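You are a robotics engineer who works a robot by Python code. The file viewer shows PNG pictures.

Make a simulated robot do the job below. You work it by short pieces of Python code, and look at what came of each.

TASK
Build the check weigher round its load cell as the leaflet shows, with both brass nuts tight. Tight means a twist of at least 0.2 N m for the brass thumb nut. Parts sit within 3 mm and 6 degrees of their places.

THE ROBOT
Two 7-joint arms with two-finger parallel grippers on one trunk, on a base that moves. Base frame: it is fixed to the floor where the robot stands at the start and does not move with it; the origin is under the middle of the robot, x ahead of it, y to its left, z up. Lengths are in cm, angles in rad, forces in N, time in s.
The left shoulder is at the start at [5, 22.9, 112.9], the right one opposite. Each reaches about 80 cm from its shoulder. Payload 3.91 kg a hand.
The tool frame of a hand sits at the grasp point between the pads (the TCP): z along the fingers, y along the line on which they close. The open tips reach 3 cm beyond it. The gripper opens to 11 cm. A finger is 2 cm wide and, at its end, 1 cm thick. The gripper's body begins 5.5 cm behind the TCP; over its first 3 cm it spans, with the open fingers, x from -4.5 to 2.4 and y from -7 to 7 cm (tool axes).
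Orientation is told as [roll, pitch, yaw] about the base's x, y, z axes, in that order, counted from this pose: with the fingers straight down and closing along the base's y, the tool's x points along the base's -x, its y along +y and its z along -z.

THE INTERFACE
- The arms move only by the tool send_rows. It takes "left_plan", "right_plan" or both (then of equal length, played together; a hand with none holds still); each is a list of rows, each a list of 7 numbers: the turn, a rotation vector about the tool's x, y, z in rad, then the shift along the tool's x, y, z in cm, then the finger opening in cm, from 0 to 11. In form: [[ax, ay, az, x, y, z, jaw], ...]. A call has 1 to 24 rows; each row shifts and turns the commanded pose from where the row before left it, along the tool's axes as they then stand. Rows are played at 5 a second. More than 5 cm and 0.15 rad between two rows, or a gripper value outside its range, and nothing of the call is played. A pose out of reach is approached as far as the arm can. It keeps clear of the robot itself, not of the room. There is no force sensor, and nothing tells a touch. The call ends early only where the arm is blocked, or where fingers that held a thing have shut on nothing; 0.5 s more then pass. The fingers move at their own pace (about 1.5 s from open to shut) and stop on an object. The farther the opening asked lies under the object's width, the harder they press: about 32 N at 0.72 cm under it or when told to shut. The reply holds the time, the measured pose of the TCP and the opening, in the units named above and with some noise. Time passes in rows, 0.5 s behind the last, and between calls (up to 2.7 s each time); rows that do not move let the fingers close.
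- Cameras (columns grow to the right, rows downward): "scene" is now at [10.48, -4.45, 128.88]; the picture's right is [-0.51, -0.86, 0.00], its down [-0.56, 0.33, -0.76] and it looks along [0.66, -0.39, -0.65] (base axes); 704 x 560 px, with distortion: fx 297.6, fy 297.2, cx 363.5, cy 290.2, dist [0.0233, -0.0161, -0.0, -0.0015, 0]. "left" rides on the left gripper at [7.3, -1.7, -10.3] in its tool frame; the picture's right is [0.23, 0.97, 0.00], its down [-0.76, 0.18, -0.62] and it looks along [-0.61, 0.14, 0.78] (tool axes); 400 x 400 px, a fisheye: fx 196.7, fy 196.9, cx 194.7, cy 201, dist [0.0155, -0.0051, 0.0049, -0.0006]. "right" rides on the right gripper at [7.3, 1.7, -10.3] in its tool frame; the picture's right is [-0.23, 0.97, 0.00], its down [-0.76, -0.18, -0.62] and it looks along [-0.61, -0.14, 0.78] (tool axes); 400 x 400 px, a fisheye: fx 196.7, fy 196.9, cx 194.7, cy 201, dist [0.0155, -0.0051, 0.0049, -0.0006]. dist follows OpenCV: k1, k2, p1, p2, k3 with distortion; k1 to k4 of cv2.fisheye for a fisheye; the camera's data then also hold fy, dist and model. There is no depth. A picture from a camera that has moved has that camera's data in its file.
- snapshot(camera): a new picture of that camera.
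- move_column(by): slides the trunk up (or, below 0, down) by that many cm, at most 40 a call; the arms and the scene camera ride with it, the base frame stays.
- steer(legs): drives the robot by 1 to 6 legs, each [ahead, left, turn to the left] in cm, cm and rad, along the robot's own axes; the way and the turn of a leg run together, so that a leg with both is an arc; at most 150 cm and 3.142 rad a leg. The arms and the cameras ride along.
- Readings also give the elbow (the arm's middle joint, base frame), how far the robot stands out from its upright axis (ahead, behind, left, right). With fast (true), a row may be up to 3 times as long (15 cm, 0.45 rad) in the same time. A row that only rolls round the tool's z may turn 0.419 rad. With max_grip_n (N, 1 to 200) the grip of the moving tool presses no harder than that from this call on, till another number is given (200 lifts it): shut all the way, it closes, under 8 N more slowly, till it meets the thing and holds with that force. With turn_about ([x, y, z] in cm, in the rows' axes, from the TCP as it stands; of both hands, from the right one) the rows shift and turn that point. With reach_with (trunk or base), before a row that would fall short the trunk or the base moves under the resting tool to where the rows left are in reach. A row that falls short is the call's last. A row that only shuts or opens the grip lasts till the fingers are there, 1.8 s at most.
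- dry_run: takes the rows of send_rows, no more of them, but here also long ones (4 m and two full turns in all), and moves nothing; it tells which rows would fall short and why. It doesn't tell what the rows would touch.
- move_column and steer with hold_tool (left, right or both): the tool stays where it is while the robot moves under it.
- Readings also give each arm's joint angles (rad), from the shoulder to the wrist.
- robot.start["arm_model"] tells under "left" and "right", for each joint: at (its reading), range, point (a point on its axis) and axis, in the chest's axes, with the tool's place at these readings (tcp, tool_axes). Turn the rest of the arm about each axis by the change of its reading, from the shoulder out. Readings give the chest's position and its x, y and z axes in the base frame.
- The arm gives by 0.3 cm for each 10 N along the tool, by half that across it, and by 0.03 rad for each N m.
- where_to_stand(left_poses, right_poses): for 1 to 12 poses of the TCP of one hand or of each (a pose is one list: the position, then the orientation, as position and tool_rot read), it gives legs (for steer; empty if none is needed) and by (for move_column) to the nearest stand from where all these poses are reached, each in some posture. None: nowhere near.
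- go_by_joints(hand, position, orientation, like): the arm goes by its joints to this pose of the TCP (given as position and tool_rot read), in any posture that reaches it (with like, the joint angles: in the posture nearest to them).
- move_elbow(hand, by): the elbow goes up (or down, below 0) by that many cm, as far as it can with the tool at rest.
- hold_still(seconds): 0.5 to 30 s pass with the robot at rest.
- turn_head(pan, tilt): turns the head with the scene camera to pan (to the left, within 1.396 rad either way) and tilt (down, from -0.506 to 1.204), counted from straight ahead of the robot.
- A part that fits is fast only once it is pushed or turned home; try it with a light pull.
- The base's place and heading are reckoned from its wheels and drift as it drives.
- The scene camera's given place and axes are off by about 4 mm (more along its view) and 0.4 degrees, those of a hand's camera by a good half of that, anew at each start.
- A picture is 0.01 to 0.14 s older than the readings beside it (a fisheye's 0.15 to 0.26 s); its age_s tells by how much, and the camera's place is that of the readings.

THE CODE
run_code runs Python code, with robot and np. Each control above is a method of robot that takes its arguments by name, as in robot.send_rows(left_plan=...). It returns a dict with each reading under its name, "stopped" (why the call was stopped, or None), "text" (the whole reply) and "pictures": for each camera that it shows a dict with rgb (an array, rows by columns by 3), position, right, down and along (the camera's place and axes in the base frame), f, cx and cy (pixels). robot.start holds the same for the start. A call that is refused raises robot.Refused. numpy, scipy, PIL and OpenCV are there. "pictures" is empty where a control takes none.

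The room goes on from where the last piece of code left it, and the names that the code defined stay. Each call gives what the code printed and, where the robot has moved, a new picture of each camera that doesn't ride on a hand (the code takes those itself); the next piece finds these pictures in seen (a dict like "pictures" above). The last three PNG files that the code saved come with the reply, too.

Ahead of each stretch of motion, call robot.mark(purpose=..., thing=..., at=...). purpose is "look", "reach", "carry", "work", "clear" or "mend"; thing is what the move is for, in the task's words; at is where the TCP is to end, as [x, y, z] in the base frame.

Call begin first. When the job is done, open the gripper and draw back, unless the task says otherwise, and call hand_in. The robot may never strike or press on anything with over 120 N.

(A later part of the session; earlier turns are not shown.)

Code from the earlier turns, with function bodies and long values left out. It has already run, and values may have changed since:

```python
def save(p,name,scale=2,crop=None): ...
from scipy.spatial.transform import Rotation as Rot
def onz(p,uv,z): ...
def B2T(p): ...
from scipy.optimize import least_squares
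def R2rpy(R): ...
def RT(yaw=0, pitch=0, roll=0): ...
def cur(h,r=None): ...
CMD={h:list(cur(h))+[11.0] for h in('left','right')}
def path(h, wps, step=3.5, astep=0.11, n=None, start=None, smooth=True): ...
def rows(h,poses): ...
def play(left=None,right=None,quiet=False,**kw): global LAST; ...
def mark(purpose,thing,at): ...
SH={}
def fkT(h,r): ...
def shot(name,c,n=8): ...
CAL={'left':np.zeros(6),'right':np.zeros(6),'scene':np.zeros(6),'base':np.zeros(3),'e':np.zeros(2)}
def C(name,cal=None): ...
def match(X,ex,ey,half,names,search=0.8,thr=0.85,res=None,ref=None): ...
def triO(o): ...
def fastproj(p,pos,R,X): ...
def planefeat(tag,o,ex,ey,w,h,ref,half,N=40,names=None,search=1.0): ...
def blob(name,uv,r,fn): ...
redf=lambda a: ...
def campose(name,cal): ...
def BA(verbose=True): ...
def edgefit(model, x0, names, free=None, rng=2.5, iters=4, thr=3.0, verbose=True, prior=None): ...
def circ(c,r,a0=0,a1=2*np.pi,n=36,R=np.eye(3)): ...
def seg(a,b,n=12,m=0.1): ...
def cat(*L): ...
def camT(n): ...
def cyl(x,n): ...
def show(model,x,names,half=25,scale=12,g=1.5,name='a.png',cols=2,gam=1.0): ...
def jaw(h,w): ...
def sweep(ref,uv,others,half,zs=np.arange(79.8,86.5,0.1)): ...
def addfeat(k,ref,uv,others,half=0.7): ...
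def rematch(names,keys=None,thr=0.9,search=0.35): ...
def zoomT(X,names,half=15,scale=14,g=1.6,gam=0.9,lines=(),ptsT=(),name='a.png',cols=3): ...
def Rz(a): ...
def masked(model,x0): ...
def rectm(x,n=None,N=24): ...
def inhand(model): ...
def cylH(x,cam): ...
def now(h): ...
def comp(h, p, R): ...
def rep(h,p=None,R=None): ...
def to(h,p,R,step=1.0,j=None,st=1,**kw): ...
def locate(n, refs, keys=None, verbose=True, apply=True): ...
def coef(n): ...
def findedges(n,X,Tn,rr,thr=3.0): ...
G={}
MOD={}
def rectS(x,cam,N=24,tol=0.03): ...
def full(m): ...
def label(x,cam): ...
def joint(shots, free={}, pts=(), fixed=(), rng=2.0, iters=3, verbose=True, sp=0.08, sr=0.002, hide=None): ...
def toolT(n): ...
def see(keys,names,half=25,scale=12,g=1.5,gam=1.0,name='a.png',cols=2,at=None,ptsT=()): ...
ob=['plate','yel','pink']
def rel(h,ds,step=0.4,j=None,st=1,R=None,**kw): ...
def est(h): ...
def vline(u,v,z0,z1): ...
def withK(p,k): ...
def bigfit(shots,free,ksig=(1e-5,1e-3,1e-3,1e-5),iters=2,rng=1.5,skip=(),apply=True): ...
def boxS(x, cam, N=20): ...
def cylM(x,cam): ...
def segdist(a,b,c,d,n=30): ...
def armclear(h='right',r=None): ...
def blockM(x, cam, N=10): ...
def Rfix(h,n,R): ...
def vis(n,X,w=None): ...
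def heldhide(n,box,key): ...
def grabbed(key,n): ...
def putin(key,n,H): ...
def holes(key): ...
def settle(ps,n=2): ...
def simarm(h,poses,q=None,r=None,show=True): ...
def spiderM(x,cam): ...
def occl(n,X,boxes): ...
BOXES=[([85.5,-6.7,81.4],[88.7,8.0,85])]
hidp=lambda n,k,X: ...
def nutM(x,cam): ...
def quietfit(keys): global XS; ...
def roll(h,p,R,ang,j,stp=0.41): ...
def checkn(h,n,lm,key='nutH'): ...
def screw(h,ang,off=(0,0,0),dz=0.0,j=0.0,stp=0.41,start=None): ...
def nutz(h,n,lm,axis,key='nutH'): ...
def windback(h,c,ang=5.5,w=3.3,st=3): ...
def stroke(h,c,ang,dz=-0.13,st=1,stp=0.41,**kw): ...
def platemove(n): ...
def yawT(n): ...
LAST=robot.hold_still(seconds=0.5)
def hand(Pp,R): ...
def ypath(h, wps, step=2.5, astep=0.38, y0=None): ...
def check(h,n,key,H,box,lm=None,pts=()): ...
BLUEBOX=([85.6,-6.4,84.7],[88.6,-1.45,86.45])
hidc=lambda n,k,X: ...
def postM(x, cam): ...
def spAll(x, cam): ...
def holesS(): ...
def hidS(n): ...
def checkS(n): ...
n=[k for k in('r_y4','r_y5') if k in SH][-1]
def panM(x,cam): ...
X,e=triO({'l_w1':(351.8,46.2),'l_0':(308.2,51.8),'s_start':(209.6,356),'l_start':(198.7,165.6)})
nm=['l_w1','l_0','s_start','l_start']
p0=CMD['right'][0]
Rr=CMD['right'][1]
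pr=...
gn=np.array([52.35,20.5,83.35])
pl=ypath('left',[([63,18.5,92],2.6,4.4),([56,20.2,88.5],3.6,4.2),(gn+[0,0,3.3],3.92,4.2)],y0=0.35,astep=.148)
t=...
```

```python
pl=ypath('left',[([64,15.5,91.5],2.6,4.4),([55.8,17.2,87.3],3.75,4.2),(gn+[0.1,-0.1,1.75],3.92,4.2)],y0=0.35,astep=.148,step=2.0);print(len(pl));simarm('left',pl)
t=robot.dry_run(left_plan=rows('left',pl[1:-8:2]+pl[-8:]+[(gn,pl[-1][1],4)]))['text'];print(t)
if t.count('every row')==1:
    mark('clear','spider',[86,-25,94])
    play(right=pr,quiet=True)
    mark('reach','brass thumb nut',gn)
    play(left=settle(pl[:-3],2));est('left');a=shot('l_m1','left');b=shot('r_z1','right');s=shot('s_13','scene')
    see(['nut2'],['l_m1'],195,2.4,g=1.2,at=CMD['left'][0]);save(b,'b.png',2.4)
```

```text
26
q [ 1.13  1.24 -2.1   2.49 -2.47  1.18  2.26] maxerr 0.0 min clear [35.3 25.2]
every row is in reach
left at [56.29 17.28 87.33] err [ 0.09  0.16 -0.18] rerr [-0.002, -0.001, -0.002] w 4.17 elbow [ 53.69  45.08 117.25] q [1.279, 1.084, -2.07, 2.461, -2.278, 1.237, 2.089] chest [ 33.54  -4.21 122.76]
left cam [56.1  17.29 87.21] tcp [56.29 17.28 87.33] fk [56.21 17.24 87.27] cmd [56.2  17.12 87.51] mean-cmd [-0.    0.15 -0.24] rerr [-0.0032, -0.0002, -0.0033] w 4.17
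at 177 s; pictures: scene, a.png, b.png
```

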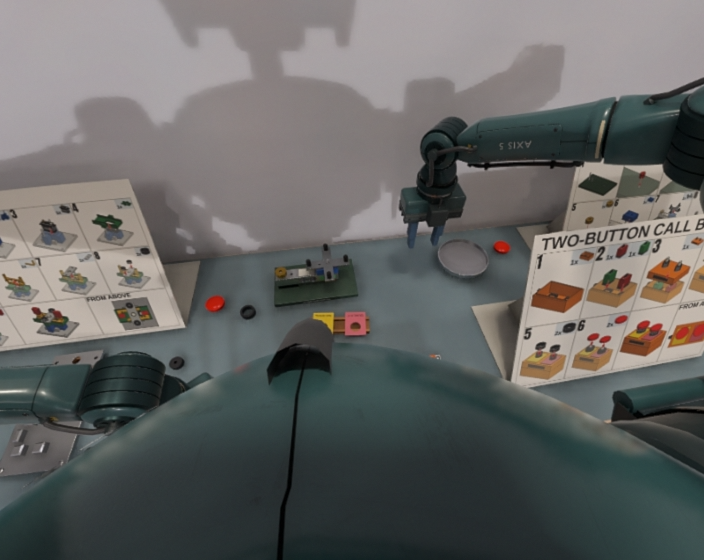

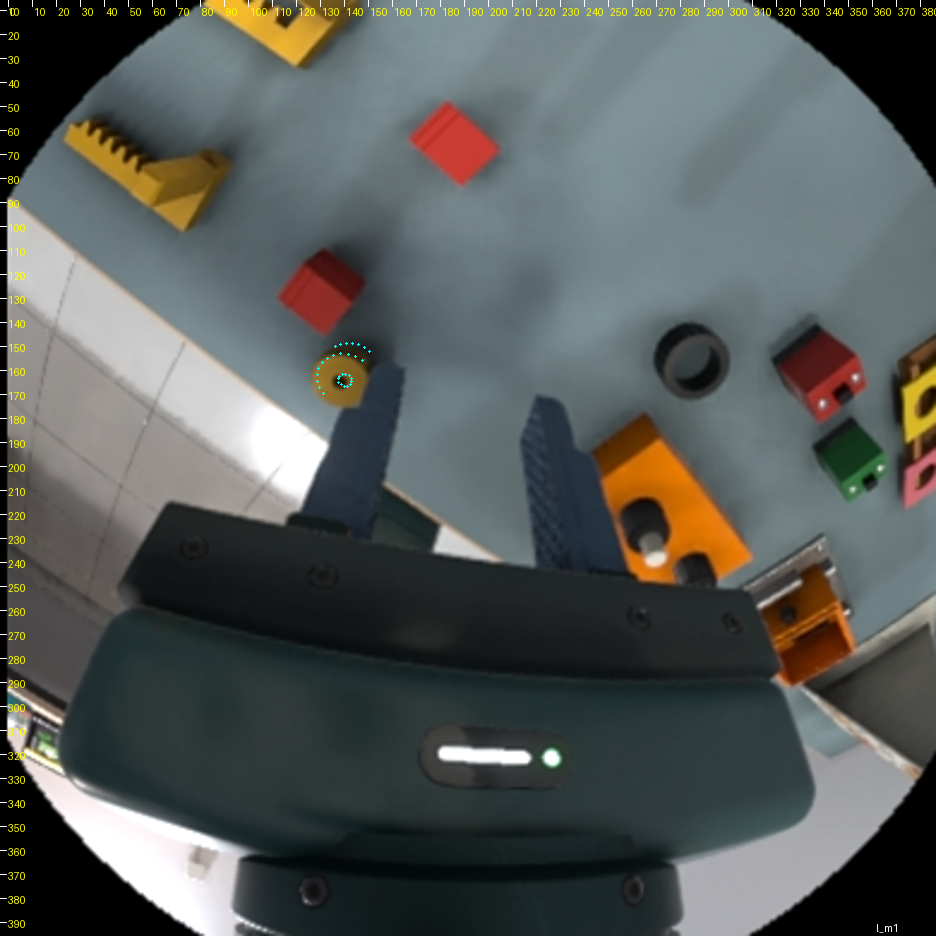

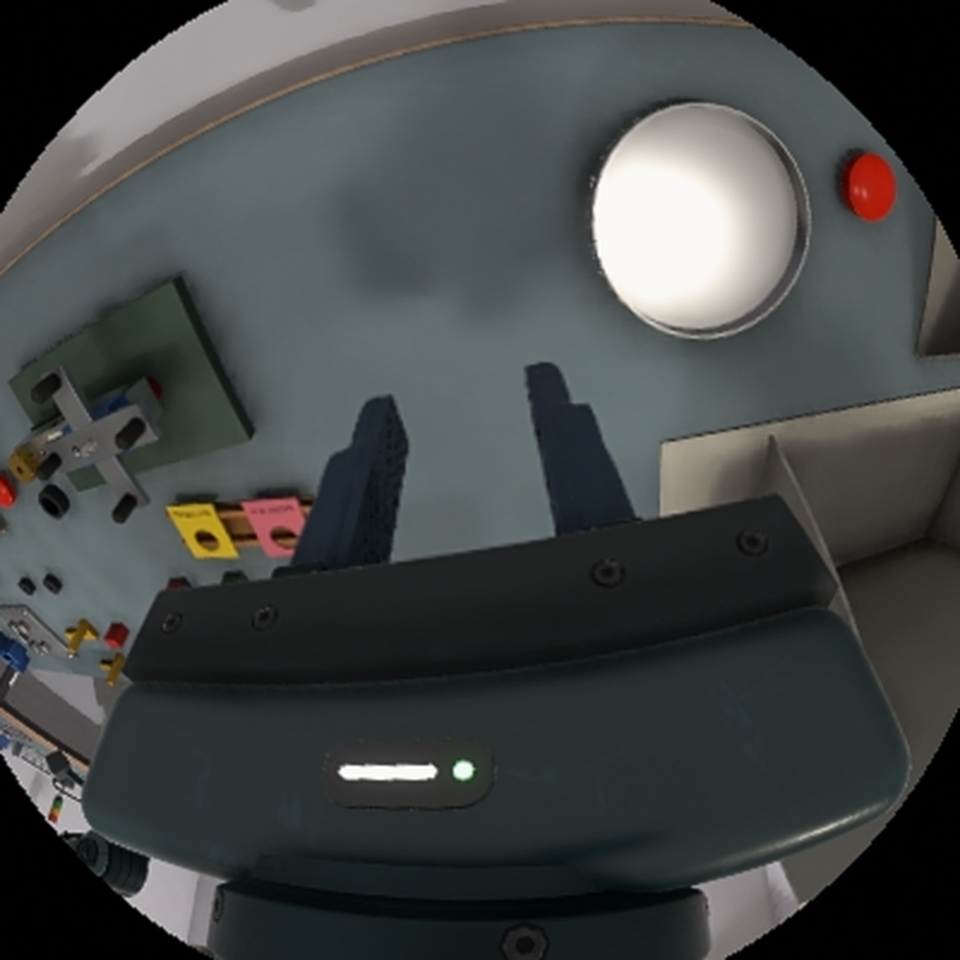

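```python
print('cube corner',[B2T(onz(C('l_m1'),(131,145),z)) for z in(82.3,83)])
G['nut2'][2:4]=[81.11,1.21];joint({'l_m1':['nut2']},{'nut2':[0,1]},fixed=['l_m1'],rng=2.5)
d=np.r_[G['nut2'][:2]-gn[:2],0]+[0,-0.1,0.15]
play(left=settle([(p+d*(i+1)/3,R,j) for i,(p,R,j) in enumerate(pl[-3:])],3));m=est('left');a=shot('l_m2','left')
joint({'l_m1':['nut2'],'l_m2':['nut2']},{'nut2':[0,1]},rng=2.5)
Pp,R=toolT('l_m2');print(Pp,R2rpy(R).tolist())
see(['nut2'],['l_m2'],70,6,g=1.5)
```

```text
cube corner [array([53.91, 22.27, 82.3 ]), array([54.28, 22.3 , 83.  ])]
{'l_m1/nut2': (33, 0.2)}
nut2 [52.061, 20.464, 81.11, 1.21, 1.05, 0.283]
{}
left at [52.13 20.26 85.4 ] err [-0.03 -0.01  0.15] rerr [-0.006, -0.002, -0.003] w 4.17 elbow [ 48.7   47.4  116.96] q [1.14, 1.243, -2.121, 2.501, -2.484, 1.182, 2.271] chest [ 33.54  -4.21 122.76]
left cam [52.24 20.27 85.22] tcp [52.13 20.26 85.4 ] fk [52.14 20.39 85.18] cmd [52.16 20.26 85.25] mean-cmd [0.01 0.04 0.02] rerr [-0.0025, -0.0013, -0.0049] w 4.17
{'l_m1/nut2': (31, 0.2), 'l_m2/nut2': (40, 0.16)}
nut2 [52.15, 20.359, 81.11, 1.21, 1.05, 0.283]
{'l_m1': [0.1, -0.09, 0.04], 'l_m2': [-0.11, 0.09, 0.07]}
[52.12 20.36 85.29] [0.00190038877355736, -0.0010350491932760164, -2.3685239756380696]
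at 179 s; pictures: scene, a.png
```

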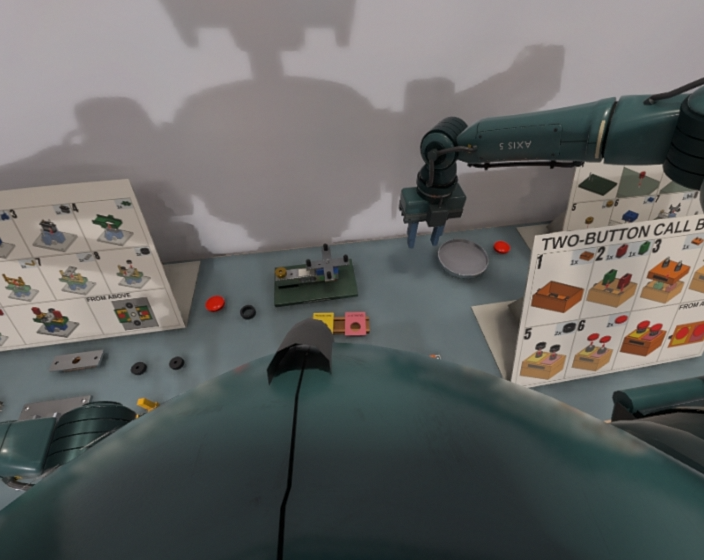

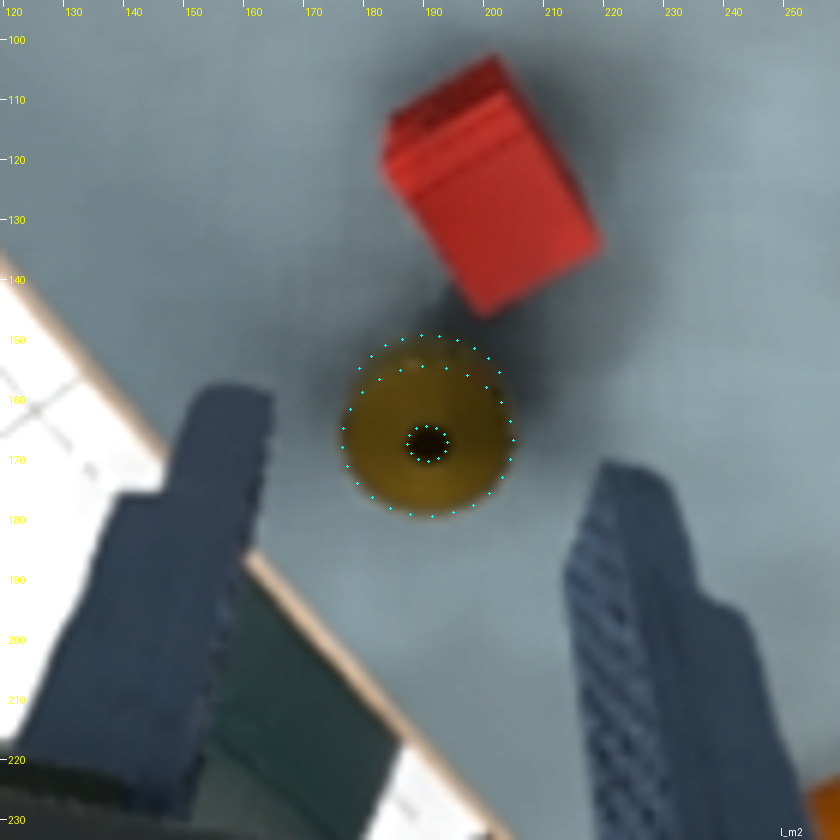

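```python
g=CMD['left'][0]+[0.02,0,-1.72];Rg=CMD['left'][1]
play(left=path('left',[(g,Rg,3.7)],step=0.9)+[(g,Rg,0.0)]*2,max_grip_n=16,quiet=True);m=est('left')
a=shot('l_m3','left');Pp,R=toolT('l_m3');G['nutH']=G['nut2'].copy();G['nutH'][:3]=np.r_[Pp[:2],81.11+Pp[2]-m[2]]
joint({'l_m3':['nutH']},{'nutH':[0,1]},fixed=['l_m3'],rng=2.5);HN=(G['nutH'][:3]-Pp)@R;print(HN)
see(['nutH'],['l_m3'],35,10,g=1.8)
# spider as it lies now
G['sp3']=G['sp2'].copy();G['sp3'][13:]=0;MOD['sp3']=spAll
def hidc(n,k,X):
    h=np.zeros(len(X),bool)
    if k in ob: h|=occl(n,X,BOXES+[BLUEBOX])
    if k=='cell3': h|=occl(n,X,[([85.8,5,84.7],[88.3,7.55,86.1]),BLUEBOX])
    if k in ob+['cell3','blue3','nutA']: h|=occl(n,X,[([85.9,-9.3,86.5],[88.3,0.7,87.0]),([82.2,-5.5,86.5],[92,-3.1,87.0])]+[(np.r_[c-.55,87],np.r_[c+.55,88.6]) for c in np.array([[91.2,-4.27],[83,-4.3],[87.1,-8.4],[87.1,-0.17]])])
    return h
joint({'s_13':['plate','pink','cell3','nutA','sp3'],'r_z1':ob+['cell3','sp3']},{'sp3':[0,1,2,3]},hide=hidc)
hv=np.array([87.06,-4.36,92.4])
pl=ypath('left',[(g+[0.2,-0.2,1.6],3.92,0),([56,17,87.5],4.0,0),([64,12,93],4.3,0),([80,0.5,95],4.8,0),([86.3,-3.8,93.8],5.0,0),(hv,5.0,0)],y0=3.92,astep=.148,step=2.8);print(len(pl));simarm('left',pl)
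print(robot.dry_run(left_plan=rows('left',pl))['text'])
```

```text
left cam [52.2  20.46 83.56] tcp [52.26 20.3  83.54] fk [52.2  20.4  83.44] cmd [52.18 20.26 83.53] mean-cmd [ 0.04  0.12 -0.02] rerr [-0.0021, -0.0018, 0.0025] w 2.34
{'l_m3/nutH': (34, 0.25)}
nutH [52.192, 20.403, 81.154, 1.21, 1.05, 0.283]
{}
[-0.05  0.02  2.4 ]
{'s_13/plate': (79, 0.21), 's_13/pink': (56, 0.16), 's_13/cell3': (42, 0.19), 's_13/nutA': (40, 0.33), 's_13/sp3': (110, 0.26), 'r_z1/plate': (73, 0.08), 'r_z1/yel': (60, 0.16), 'r_z1/pink': (25, 0.11), 'r_z1/cell3': (21, 0.31), 'r_z1/sp3': (107, 0.18)}
sp3 [87.106, -4.251, 86.968, -3.13, 4.806, 1.079, 0.4, -1.79, 0.294, 0.259, 4.11, 1.582, 0.46, 0.0, 0.0]
{'s_13': [0.01, 0.01, -0.02], 'r_z1': [-0.04, -0.05, 0.1]}
17
q [ 1.36  0.08 -1.61  1.05 -1.73  1.42  2.84] maxerr 0.0 min clear [27.3 25.2]
every row is in reach
at 181 s; pictures: scene, a.png
```

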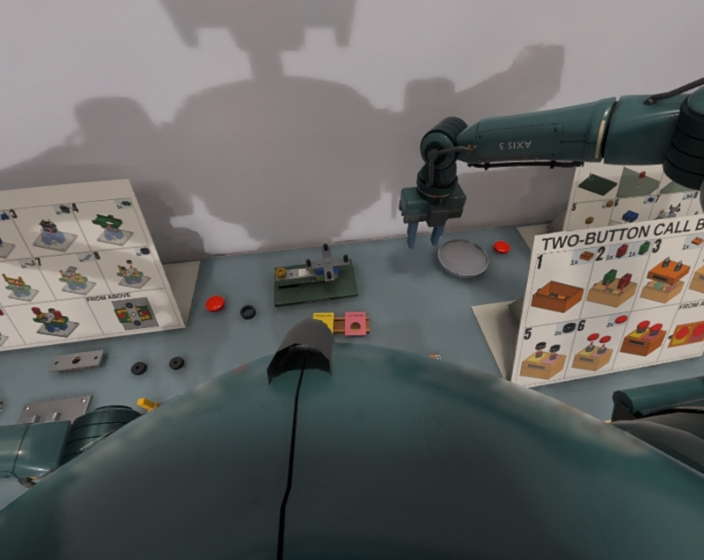

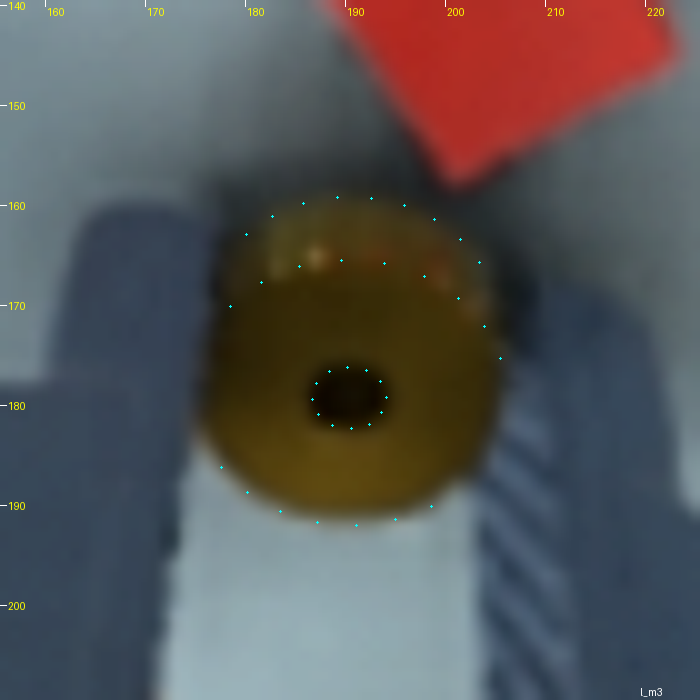

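```python
mark('carry','brass thumb nut',[87.1,-4.28,91.1])
play(left=settle(pl,3));est('left')
LM=ob+['cell3','nutA','sp3'];hidp=hidc;S2=np.array([87.10,-4.28])
checkn('left','l_m4',LM)
b=shot('r_z2','right');CAL['@r_z2']=CAL['@r_z1']
see(LM+['nutH'],['l_m4'],130,4,g=1.3,at=np.r_[S2,89]);see(['nutH','sp3'],['r_z2'],36,10,g=1.6,at=np.r_[S2,88],name='b.png')
```

```text
left at [87.21 -4.28 92.27] err [ 0.15  0.08 -0.13] rerr [-0.001, -0.0, -0.002] w 2.34 elbow [ 68.87  19.06 116.47] q [1.361, 0.089, -1.618, 1.047, -1.721, 1.408, 2.834] chest [ 33.55  -4.22 122.78]
left cam [87.15 -4.24 92.18] tcp [87.21 -4.28 92.27] fk [87.16 -4.12 92.13] cmd [87.06 -4.36 92.4 ] mean-cmd [ 0.11  0.15 -0.2 ] rerr [-0.0002, -0.0004, -0.0017] w 2.34
l_m4 tool [87.14 -4.22 92.22] [0.0006, -0.0029, -1.2869] tool-cmd [ 0.08  0.14 -0.18] dyaw -0.0037 nut [87.19 -4.26 89.82] inhand [-0.04  0.03  2.4 ]
at 185 s; pictures: scene, a.png, b.png
```

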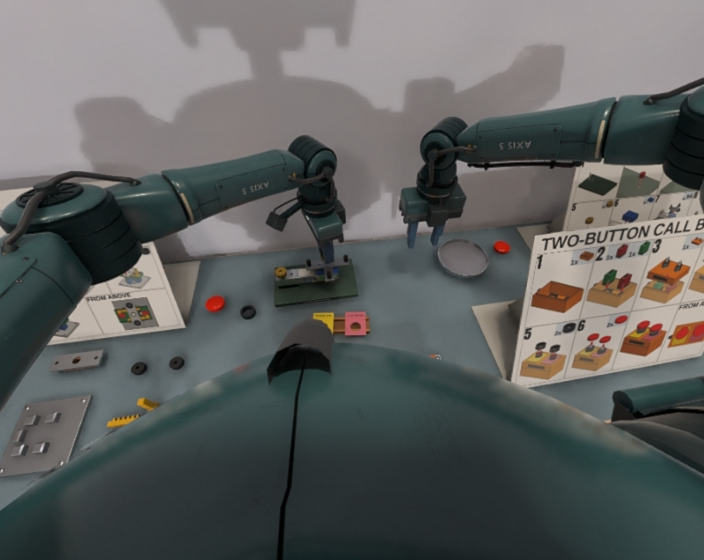

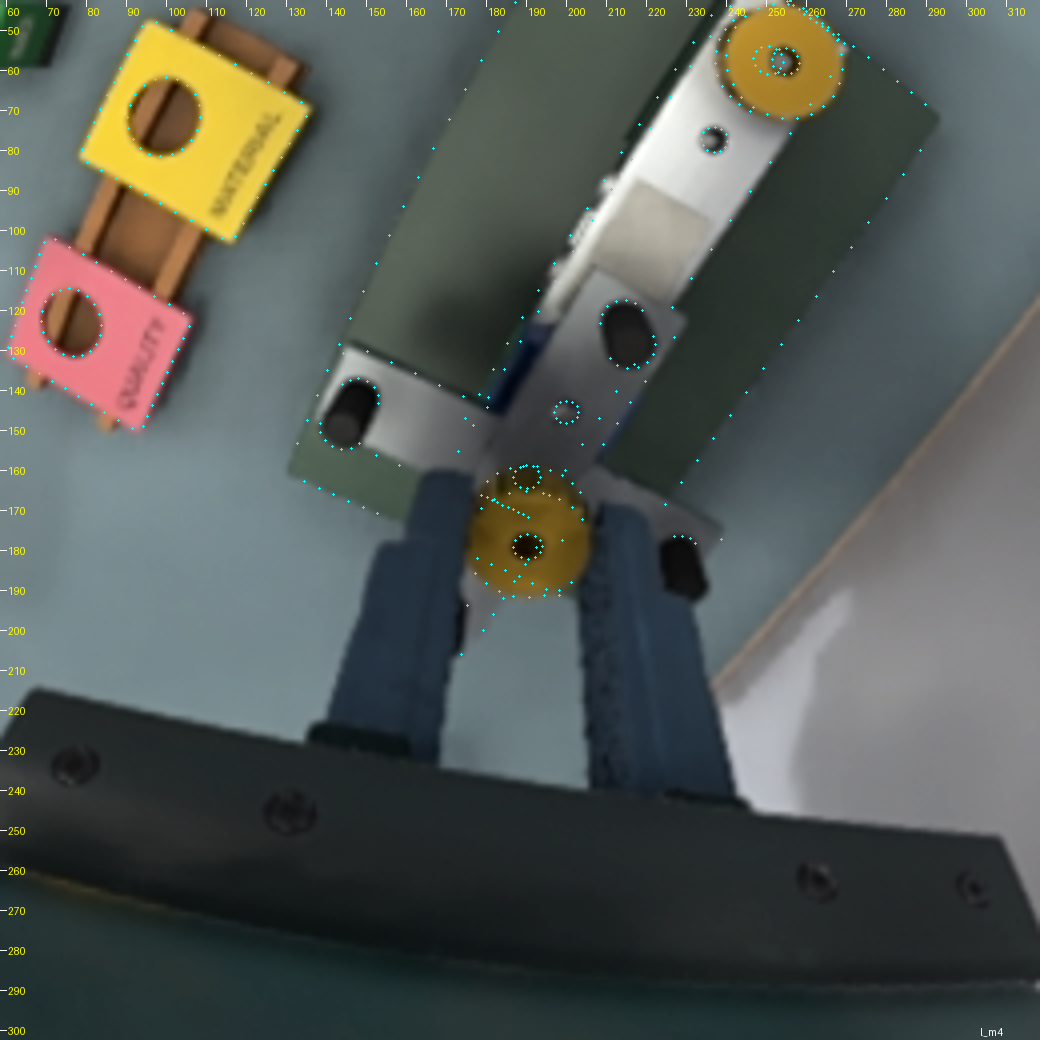

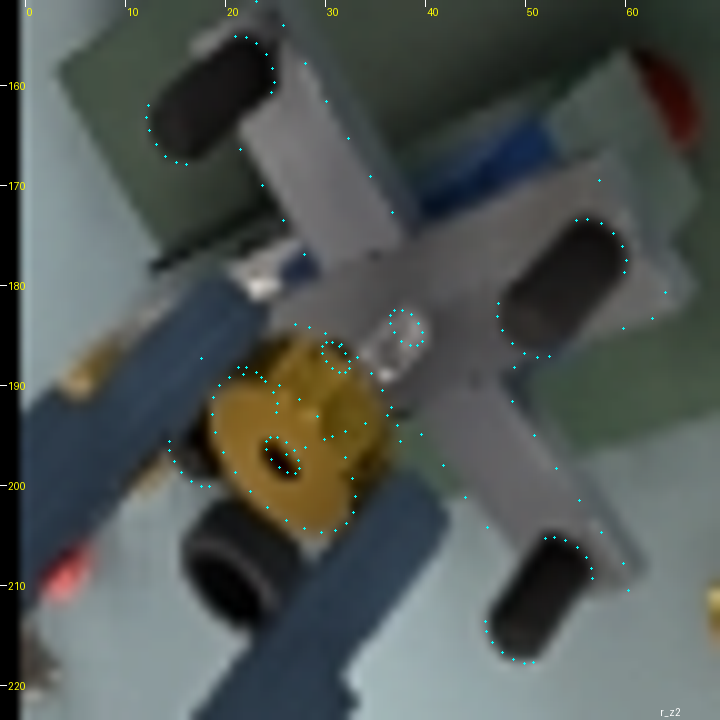

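```python
rel('left',[[-0.08,-0.02,-0.5],[0,0,-0.9]],step=0.25,st=2)
checkn('left','l_m5',LM)
if 88.45<G['nutH'][2]<88.8 and np.linalg.norm(G['nutH'][:2]-S2)<0.1:
    mark('work','brass thumb nut',[87.1,-4.28,90.6])
    Pp,R=toolT('l_m5');off=(G['nutH'][:3]-Pp)@R
    play(left=settle(screw('left',-5.65,off=off,dz=-0.06,stp=0.35),3));est('left');checkn('left','l_m6',LM)
    see(['nutH','sp3'],['l_m6'],80,6,g=1.5,at=np.r_[S2,88.5])
```

```text
left cam [87.21 -4.23 90.83] tcp [87.02 -4.29 91.07] fk [87.04 -4.19 90.91] cmd [86.98 -4.38 91.  ] mean-cmd [ 0.11  0.15 -0.06] rerr [-0.0081, 0.0002, -0.0055] w 2.34
l_m5 tool [87.05 -4.26 90.99] [-0.0006, -0.0085, -1.2893] tool-cmd [ 0.07  0.12 -0.01] dyaw -0.0061 nut [87.09 -4.32 88.59] inhand [-0.04  0.03  2.4 ]
left at [87.09 -4.43 90.88] err [ 0.12 -0.02 -0.06] rerr [0.001, -0.002, 0.002] w 2.34 elbow [ 69.24  18.64 117.21] q [1.4, 0.068, -1.742, 1.023, -1.625, 1.328, -2.812] chest [ 33.52  -4.2  122.78]
left cam [87.07 -4.24 90.77] tcp [87.09 -4.43 90.88] fk [87.04 -4.28 90.84] cmd [86.97 -4.41 90.94] mean-cmd [ 0.1   0.09 -0.11] rerr [0.0013, 0.0009, -0.001] w 2.34
l_m6 tool [87.04 -4.31 90.9 ] [0.002, -0.0002, -0.6527] tool-cmd [ 0.08  0.1  -0.04] dyaw -0.0027 nut [87.13 -4.33 88.5 ] inhand [-0.08  0.03  2.4 ]
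at 191 s; pictures: scene, a.png
```

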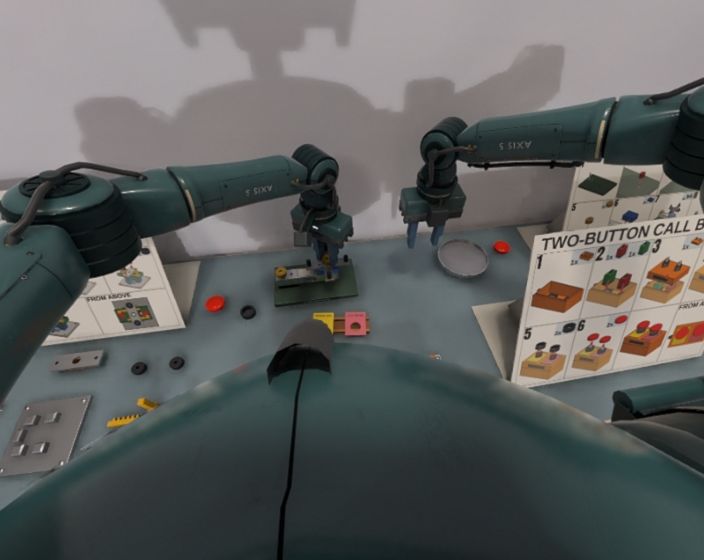

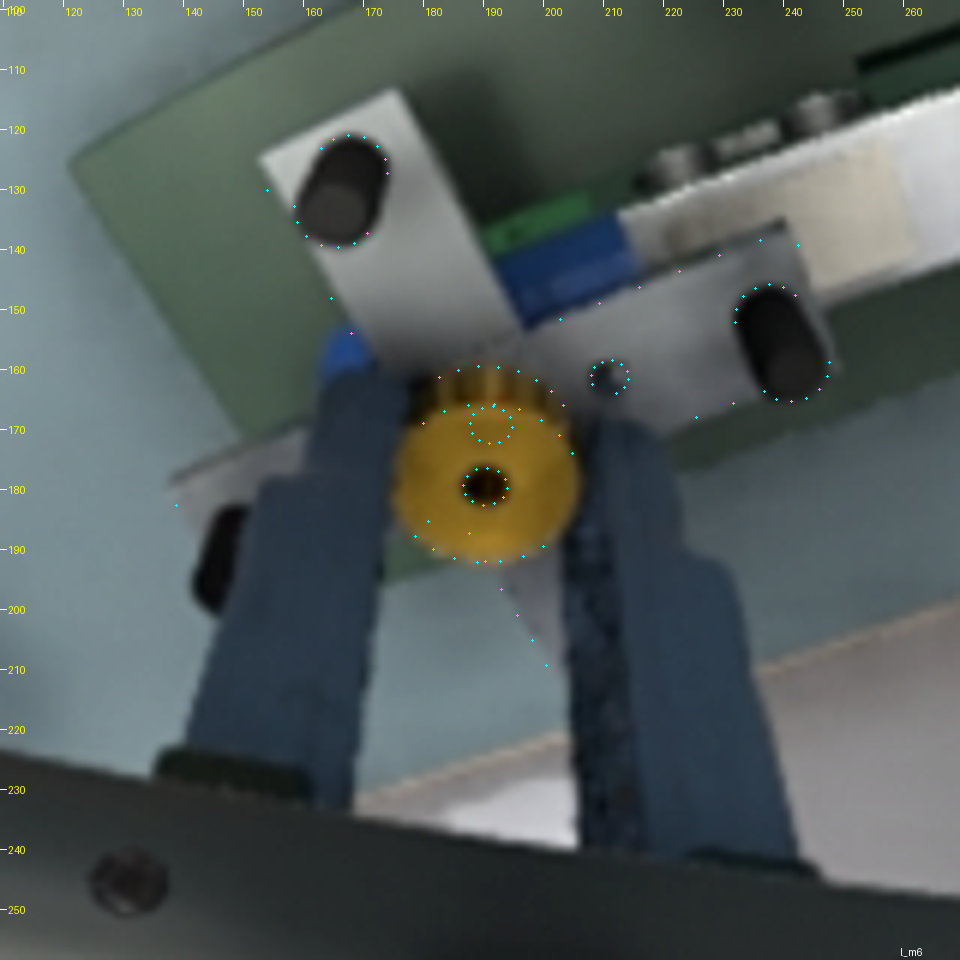

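```python
S2=np.array([87.10,-4.31]);cc=np.array([87.01,-4.42,91.0])
windback('left',cc,5.65,w=3.2);G['nutH'][2]=88.5;z2=[nutz('left','l_q0',LM,S2)]
for i in range(1,4):
    stroke('left',cc,5.65,dz=-0.09,max_grip_n=12);cc=cc-[0,0,0.07]
    windback('left',cc,5.65,w=3.2);G['nutH'][2]=z2[-1]-0.09
    z2.append(nutz('left',f'l_q{i}',LM,S2));d=platemove(f'l_q{i}')
    if z2[-2]-z2[-1]<0.04 or abs(d[3])>0.012: break
print(np.round(z2,3).tolist());see(['nutH','sp3'],[f'l_q{i}'],70,6,g=1.5,at=np.r_[S2,88.3])
```

```text
l_q0 tool [87.07 -4.34 90.91] tool-cmd [ 0.06  0.08 -0.09] dyaw -0.0001 nut top [87.076, -4.322, 88.509] w 3.23 q7 2.831 t 194.5
  stroke end w 2.34 q7 -2.815 now-cmd [ 0.16  0.13 -0.13] dyaw 0.0019 None
l_q1 tool [87.1  -4.32 90.82] tool-cmd [ 0.09  0.1  -0.11] dyaw -0.0031 nut top [87.091, -4.314, 88.423] w 3.25 q7 2.826 t 203.3
  plate shift [0.041, 0.047, -0.002]
  stroke end w 2.36 q7 -2.817 now-cmd [ 0.17  0.08 -0.12] dyaw 0.0002 None
l_q2 tool [87.09 -4.35 90.72] tool-cmd [ 0.08  0.07 -0.14] dyaw -0.0042 nut top [87.084, -4.318, 88.344] w 3.24 q7 2.831 t 212.1
  plate shift [0.05, 0.046, -0.001]
  stroke end w 2.33 q7 -2.815 now-cmd [ 0.08  0.18 -0.26] dyaw 0.0011 None
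l_q3 tool [87.08 -4.31 90.49] tool-cmd [ 0.07  0.11 -0.3 ] dyaw 0.0014 nut top [87.086, -4.317, 88.245] w 3.22 q7 2.827 t 221.2
  plate shift [0.047, 0.041, -0.001]
[88.509, 88.423, 88.344, 88.245]
at 221 s; pictures: scene, a.png
```

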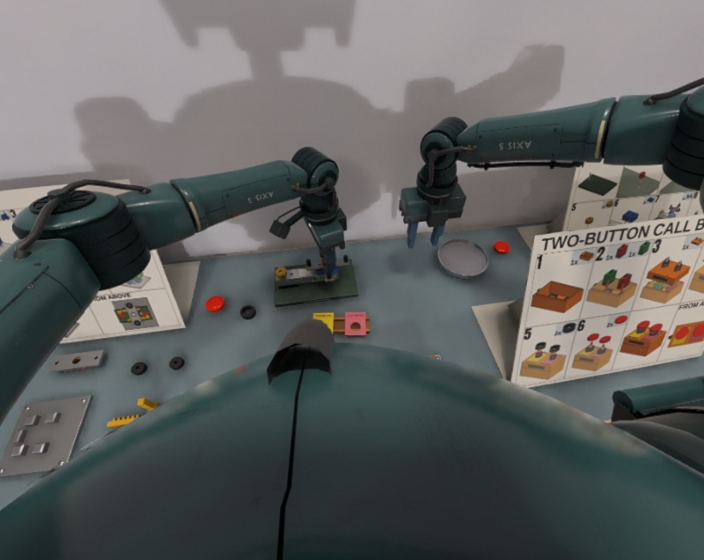

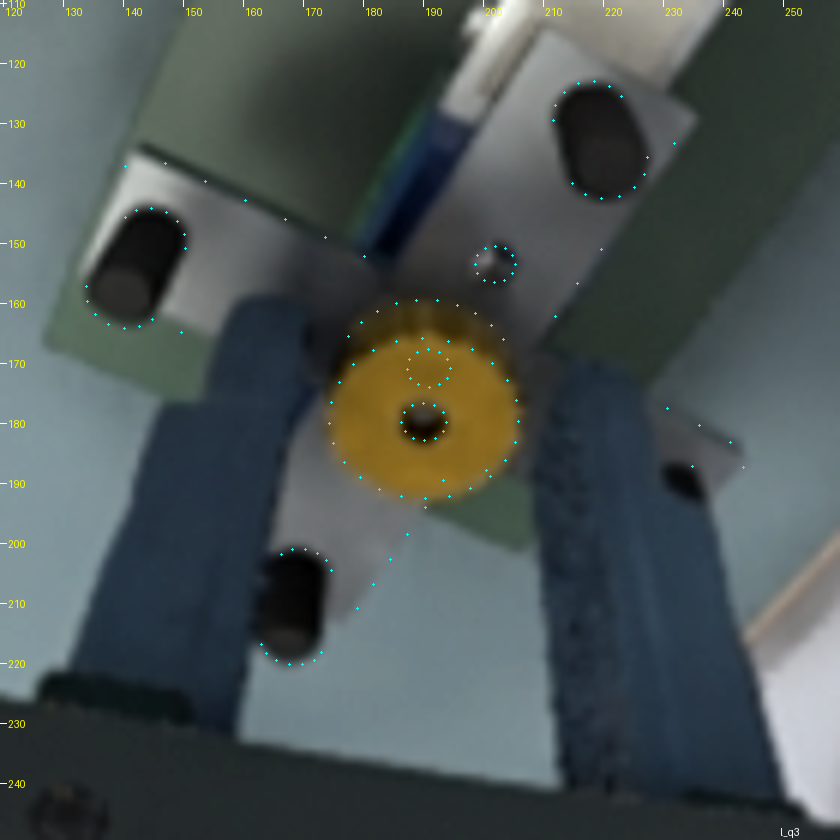

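```python
cc=np.array([87.02,-4.42,90.88])
stroke('left',cc,4.3,dz=-0.03,st=3,stp=0.33,max_grip_n=8)
G['nutH'][2]=88.2;z2.append(nutz('left','l_q4',LM,S2));d=platemove('l_q4')
b=shot('r_z2','right',12)
see(['nutH'],['l_q4','r_z2'],26,13,g=1.7,at=np.r_[S2,87.8])
```

```text
stroke end w 2.47 q7 -1.464 now-cmd [ 0.17  0.18 -0.27] dyaw -0.0016 None
l_q4 tool [87.07 -4.32 90.66] tool-cmd [ 0.05  0.1  -0.19] dyaw -0.0016 nut top [87.077, -4.292, 88.277] w 2.47 q7 -1.464 t 225.9
  plate shift [-0.018, 0.007, 0.001]
at 226 s; pictures: scene, a.png
```

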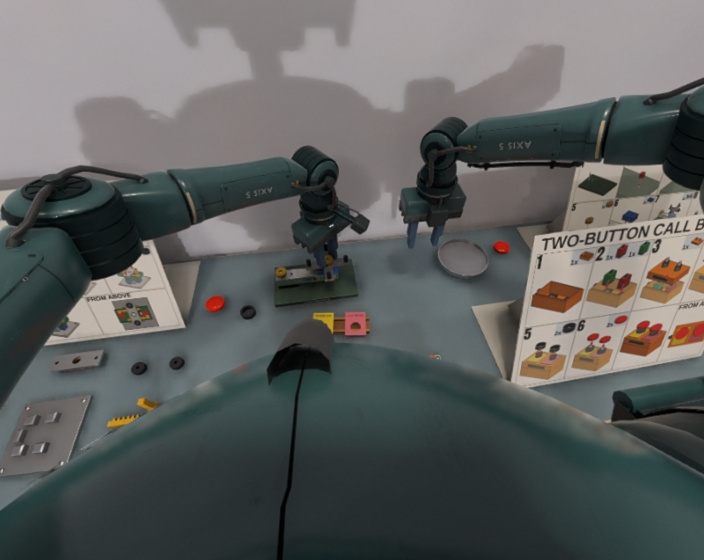

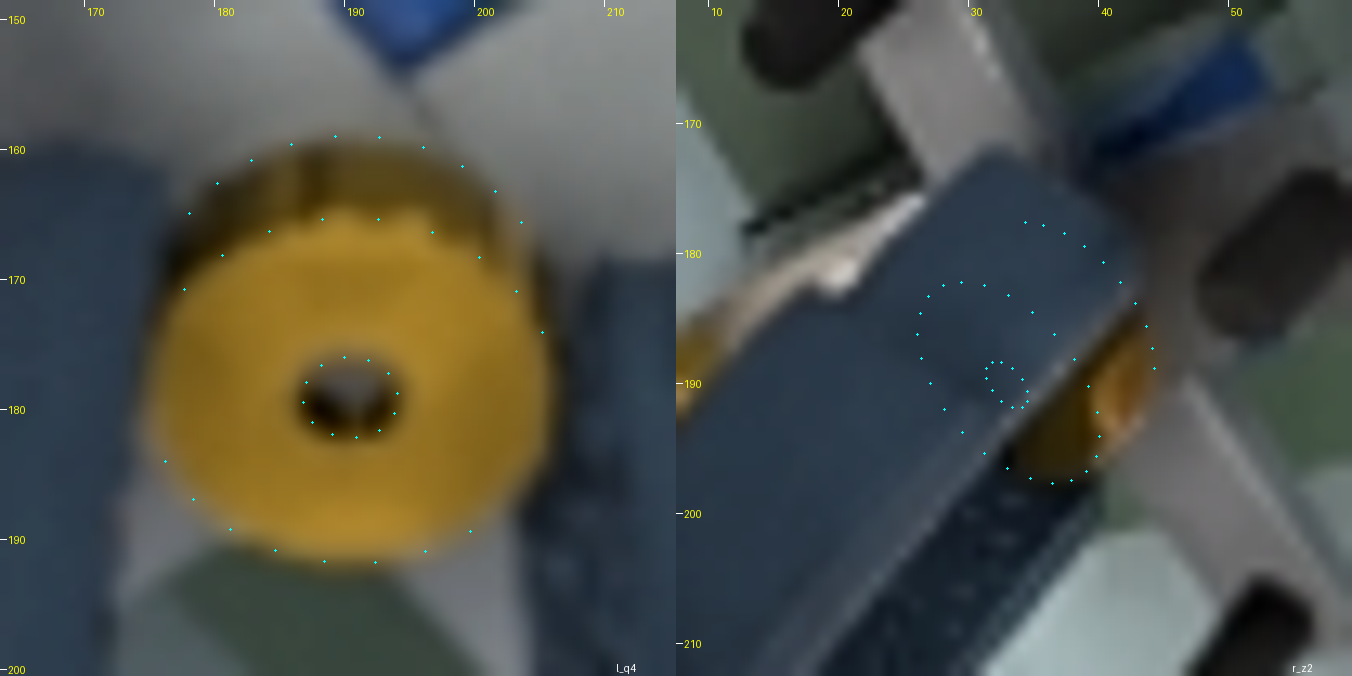

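```python
R=CMD['left'][1];p=CMD['left'][0]
def dy(): 
    return [round(float(Rot.from_matrix(A@CMD['left'][1].T).as_rotvec()[2]),4) for A in(now('left')[1],cur('left')[1],fkT('left',LAST)[1])]
play(left=[(p,R,0.0)]*2+screw('left',-0.5,stp=0.1),quiet=True,max_grip_n=32);print(LAST['stopped'],LAST['left_width'],dy())
for i in range(4):
    if np.mean(dy())>0.009: break
    play(left=screw('left',-0.2,stp=0.1),quiet=True);print(LAST['stopped'],LAST['left_width'],dy(),LAST['left_joint angles'][6])
LAST=robot.hold_still(seconds=0.5);print(dy())
nutz('left','l_q5',LM,S2);d=platemove('l_q5')
see(['nutH']+LM,['l_q5'],130,4,g=1.5,at=np.r_[S2,88])
```

```text
None 2.28 [0.0055, 0.0056, 0.0044]
None 2.29 [0.009, 0.0086, 0.0084] -2.154
None 2.39 [0.0063, 0.0096, 0.0092] -2.353
None 2.37 [0.0043, 0.0056, 0.0055] -2.557
None 2.31 [0.0094, 0.0096, 0.0112] -2.754
[0.0064, 0.0066, 0.0072]
l_q5 tool [87.06 -4.33 90.62] tool-cmd [ 0.04  0.09 -0.23] dyaw 0.0057 nut top [87.09, -4.334, 88.227] w 2.29 q7 -2.758 t 231.3
  plate shift [-0.01, 0.002, -0.002]
at 231 s; pictures: scene, a.png
```

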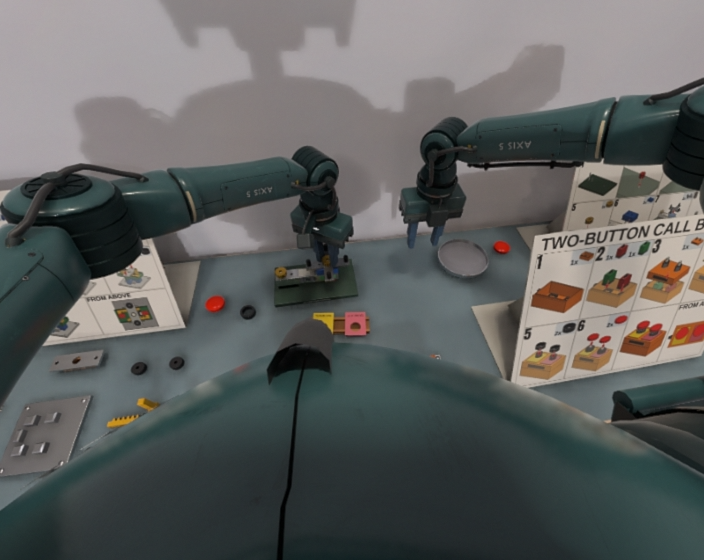

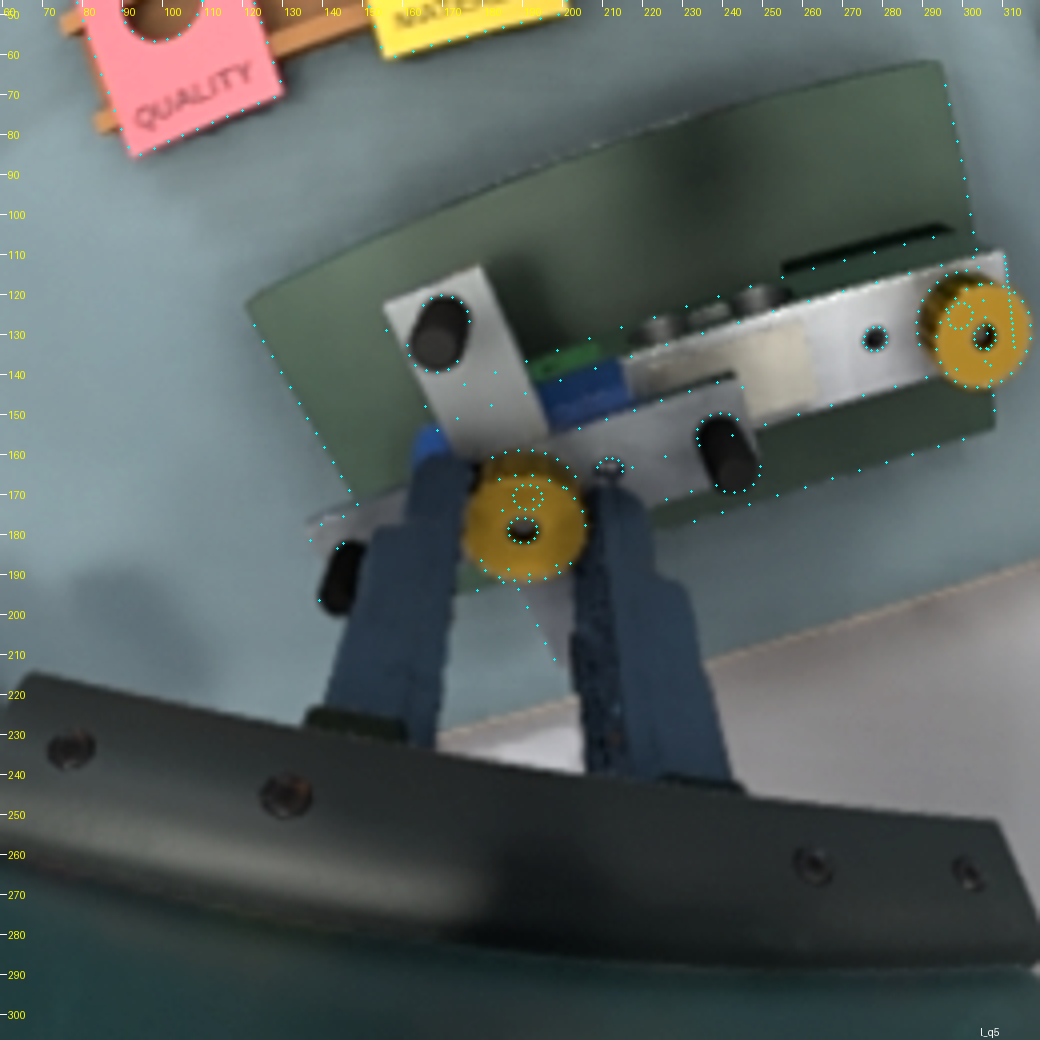

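```python
mark('clear','brass thumb nut',[75,11,96])
play(left=settle(jaw('left',3.3),2),quiet=True);print(dy());nutz('left','l_q6',LM,S2);print('spring back',yawT('l_q6')-yawT('l_q5'))
G['nutB']=G['nutH'].copy();MOD['nutB']=nutM
p0=CMD['left'][0];Rr=CMD['left'][1]
pl=path('left',[(p0+[0,0,3.6],Rr,3.4),([84,0,96],RT(-0.55),4.5),([75,11,96],RT(-0.4),6)],step=2.8)
t=robot.dry_run(left_plan=rows('left',pl))['text'];print(t)
if 'every row' in t: play(left=settle(pl,3),quiet=True)
a=shot('l_f1','left');b=shot('r_z3','right');s=shot('s_14','scene');LM=ob+['cell3','nutA','nutB','sp3']
joint({'l_f1':LM,'r_z3':LM,'s_14':['plate','pink','cell3','nutA','nutB','sp3']},{'sp3':[0,1,2,3],'nutB':[2],'nutA':[2]},hide=hidc)
# pan rim from hand-picked outline points
RIM={'r_z1':np.array([(700,101),(775,127),(811,215),(785,295),(705,339),(630,310),(590,215),(625,130)])/2.4-.29,
'r_y2':[(20,222.3),(35,230.5),(53,233.8),(69,227),(75,210),(66,184.5),(52,164)],
'r_c3':[(13.3,80),(20,101.5),(41,115.3),(67,104),(80,86)],
's_12':[(458,238.2),(478,245),(488.3,260),(482,271.5),(466,275.5),(445,267.5),(437.2,253)],
's_start':[(417,222),(439.5,232),(400.7,230),(422,240.5)]}
def f(x): return np.concatenate([(np.linalg.norm(B2T(onz(C(n),np.array(u,float),x[2]))[:,:2]-x[:2],axis=1)-x[3])*(0.5 if n[0]=='s' else 1) for n,u in RIM.items()])
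s_=least_squares(f,[88,-37,82,5.9]);print(s_.x,np.round(s_.fun,2))
G['pan']=s_.x;MOD['pan']=lambda x,cam:circ(x[:3],x[3],n=60)
see(['pan'],['r_z3','r_y1'],62,6,g=1.2);save(a,'b.png',2)
```

```text
[-0.0034, -0.0034, -0.0028]
l_q6 tool [87.05 -4.34 90.63] tool-cmd [ 0.03  0.08 -0.22] dyaw -0.0053 nut top [87.093, -4.325, 88.227] w 3.31 q7 -2.768 t 232.2
spring back -0.010956739073649358
every row is in reach
{'l_f1/plate': (33, 0.21), 'l_f1/yel': (60, 0.11), 'l_f1/pink': (60, 0.15), 'l_f1/cell3': (59, 0.34), 'l_f1/nutA': (34, 0.29), 'r_z3/plate': (74, 0.11), 'r_z3/yel': (60, 0.19), 'r_z3/pink': (25, 0.13), 'r_z3/cell3': (22, 0.26), 'r_z3/nutA': (37, 0.13), 'r_z3/nutB': (45, 0.2), 'r_z3/sp3': (99, 0.16), 's_14/plate': (78, 0.2), 's_14/pink': (57, 0.19), 's_14/cell3': (41, 0.19), 's_14/nutA': (42, 0.28), 's_14/nutB': (46, 0.18), 's_14/sp3': (103, 0.27)}
sp3 [87.087, -4.255, 86.977, -3.138, 4.806, 1.079, 0.4, -1.79, 0.294, 0.259, 4.11, 1.582, 0.46, 0.0, 0.0]
nutB [87.093, -4.325, 88.314, 1.21, 1.05, 0.283]
nutA [87.046, 6.285, 86.109, 1.212, 1.049, 0.283]
{'l_f1': [-0.03, 0.02, 0.06], 'r_z3': [-0.02, -0.09, 0.13], 's_14': [0.0, -0.01, -0.01]}
[ 88.88 -38.03  81.58   6.23] [ 0.    0.29  0.07 -0.02  0.06  0.04  0.11  0.1   0.05 -0.05 -0.15 -0.1   0.08 -0.09 -0.18 -0.   -0.09  0.01  0.1  -0.04 -0.07 -0.21 -0.06 -0.
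  0.07  0.11  0.1  -0.07 -0.1   0.05 -0.2 ]
at 235 s; pictures: scene, a.png, b.png
```

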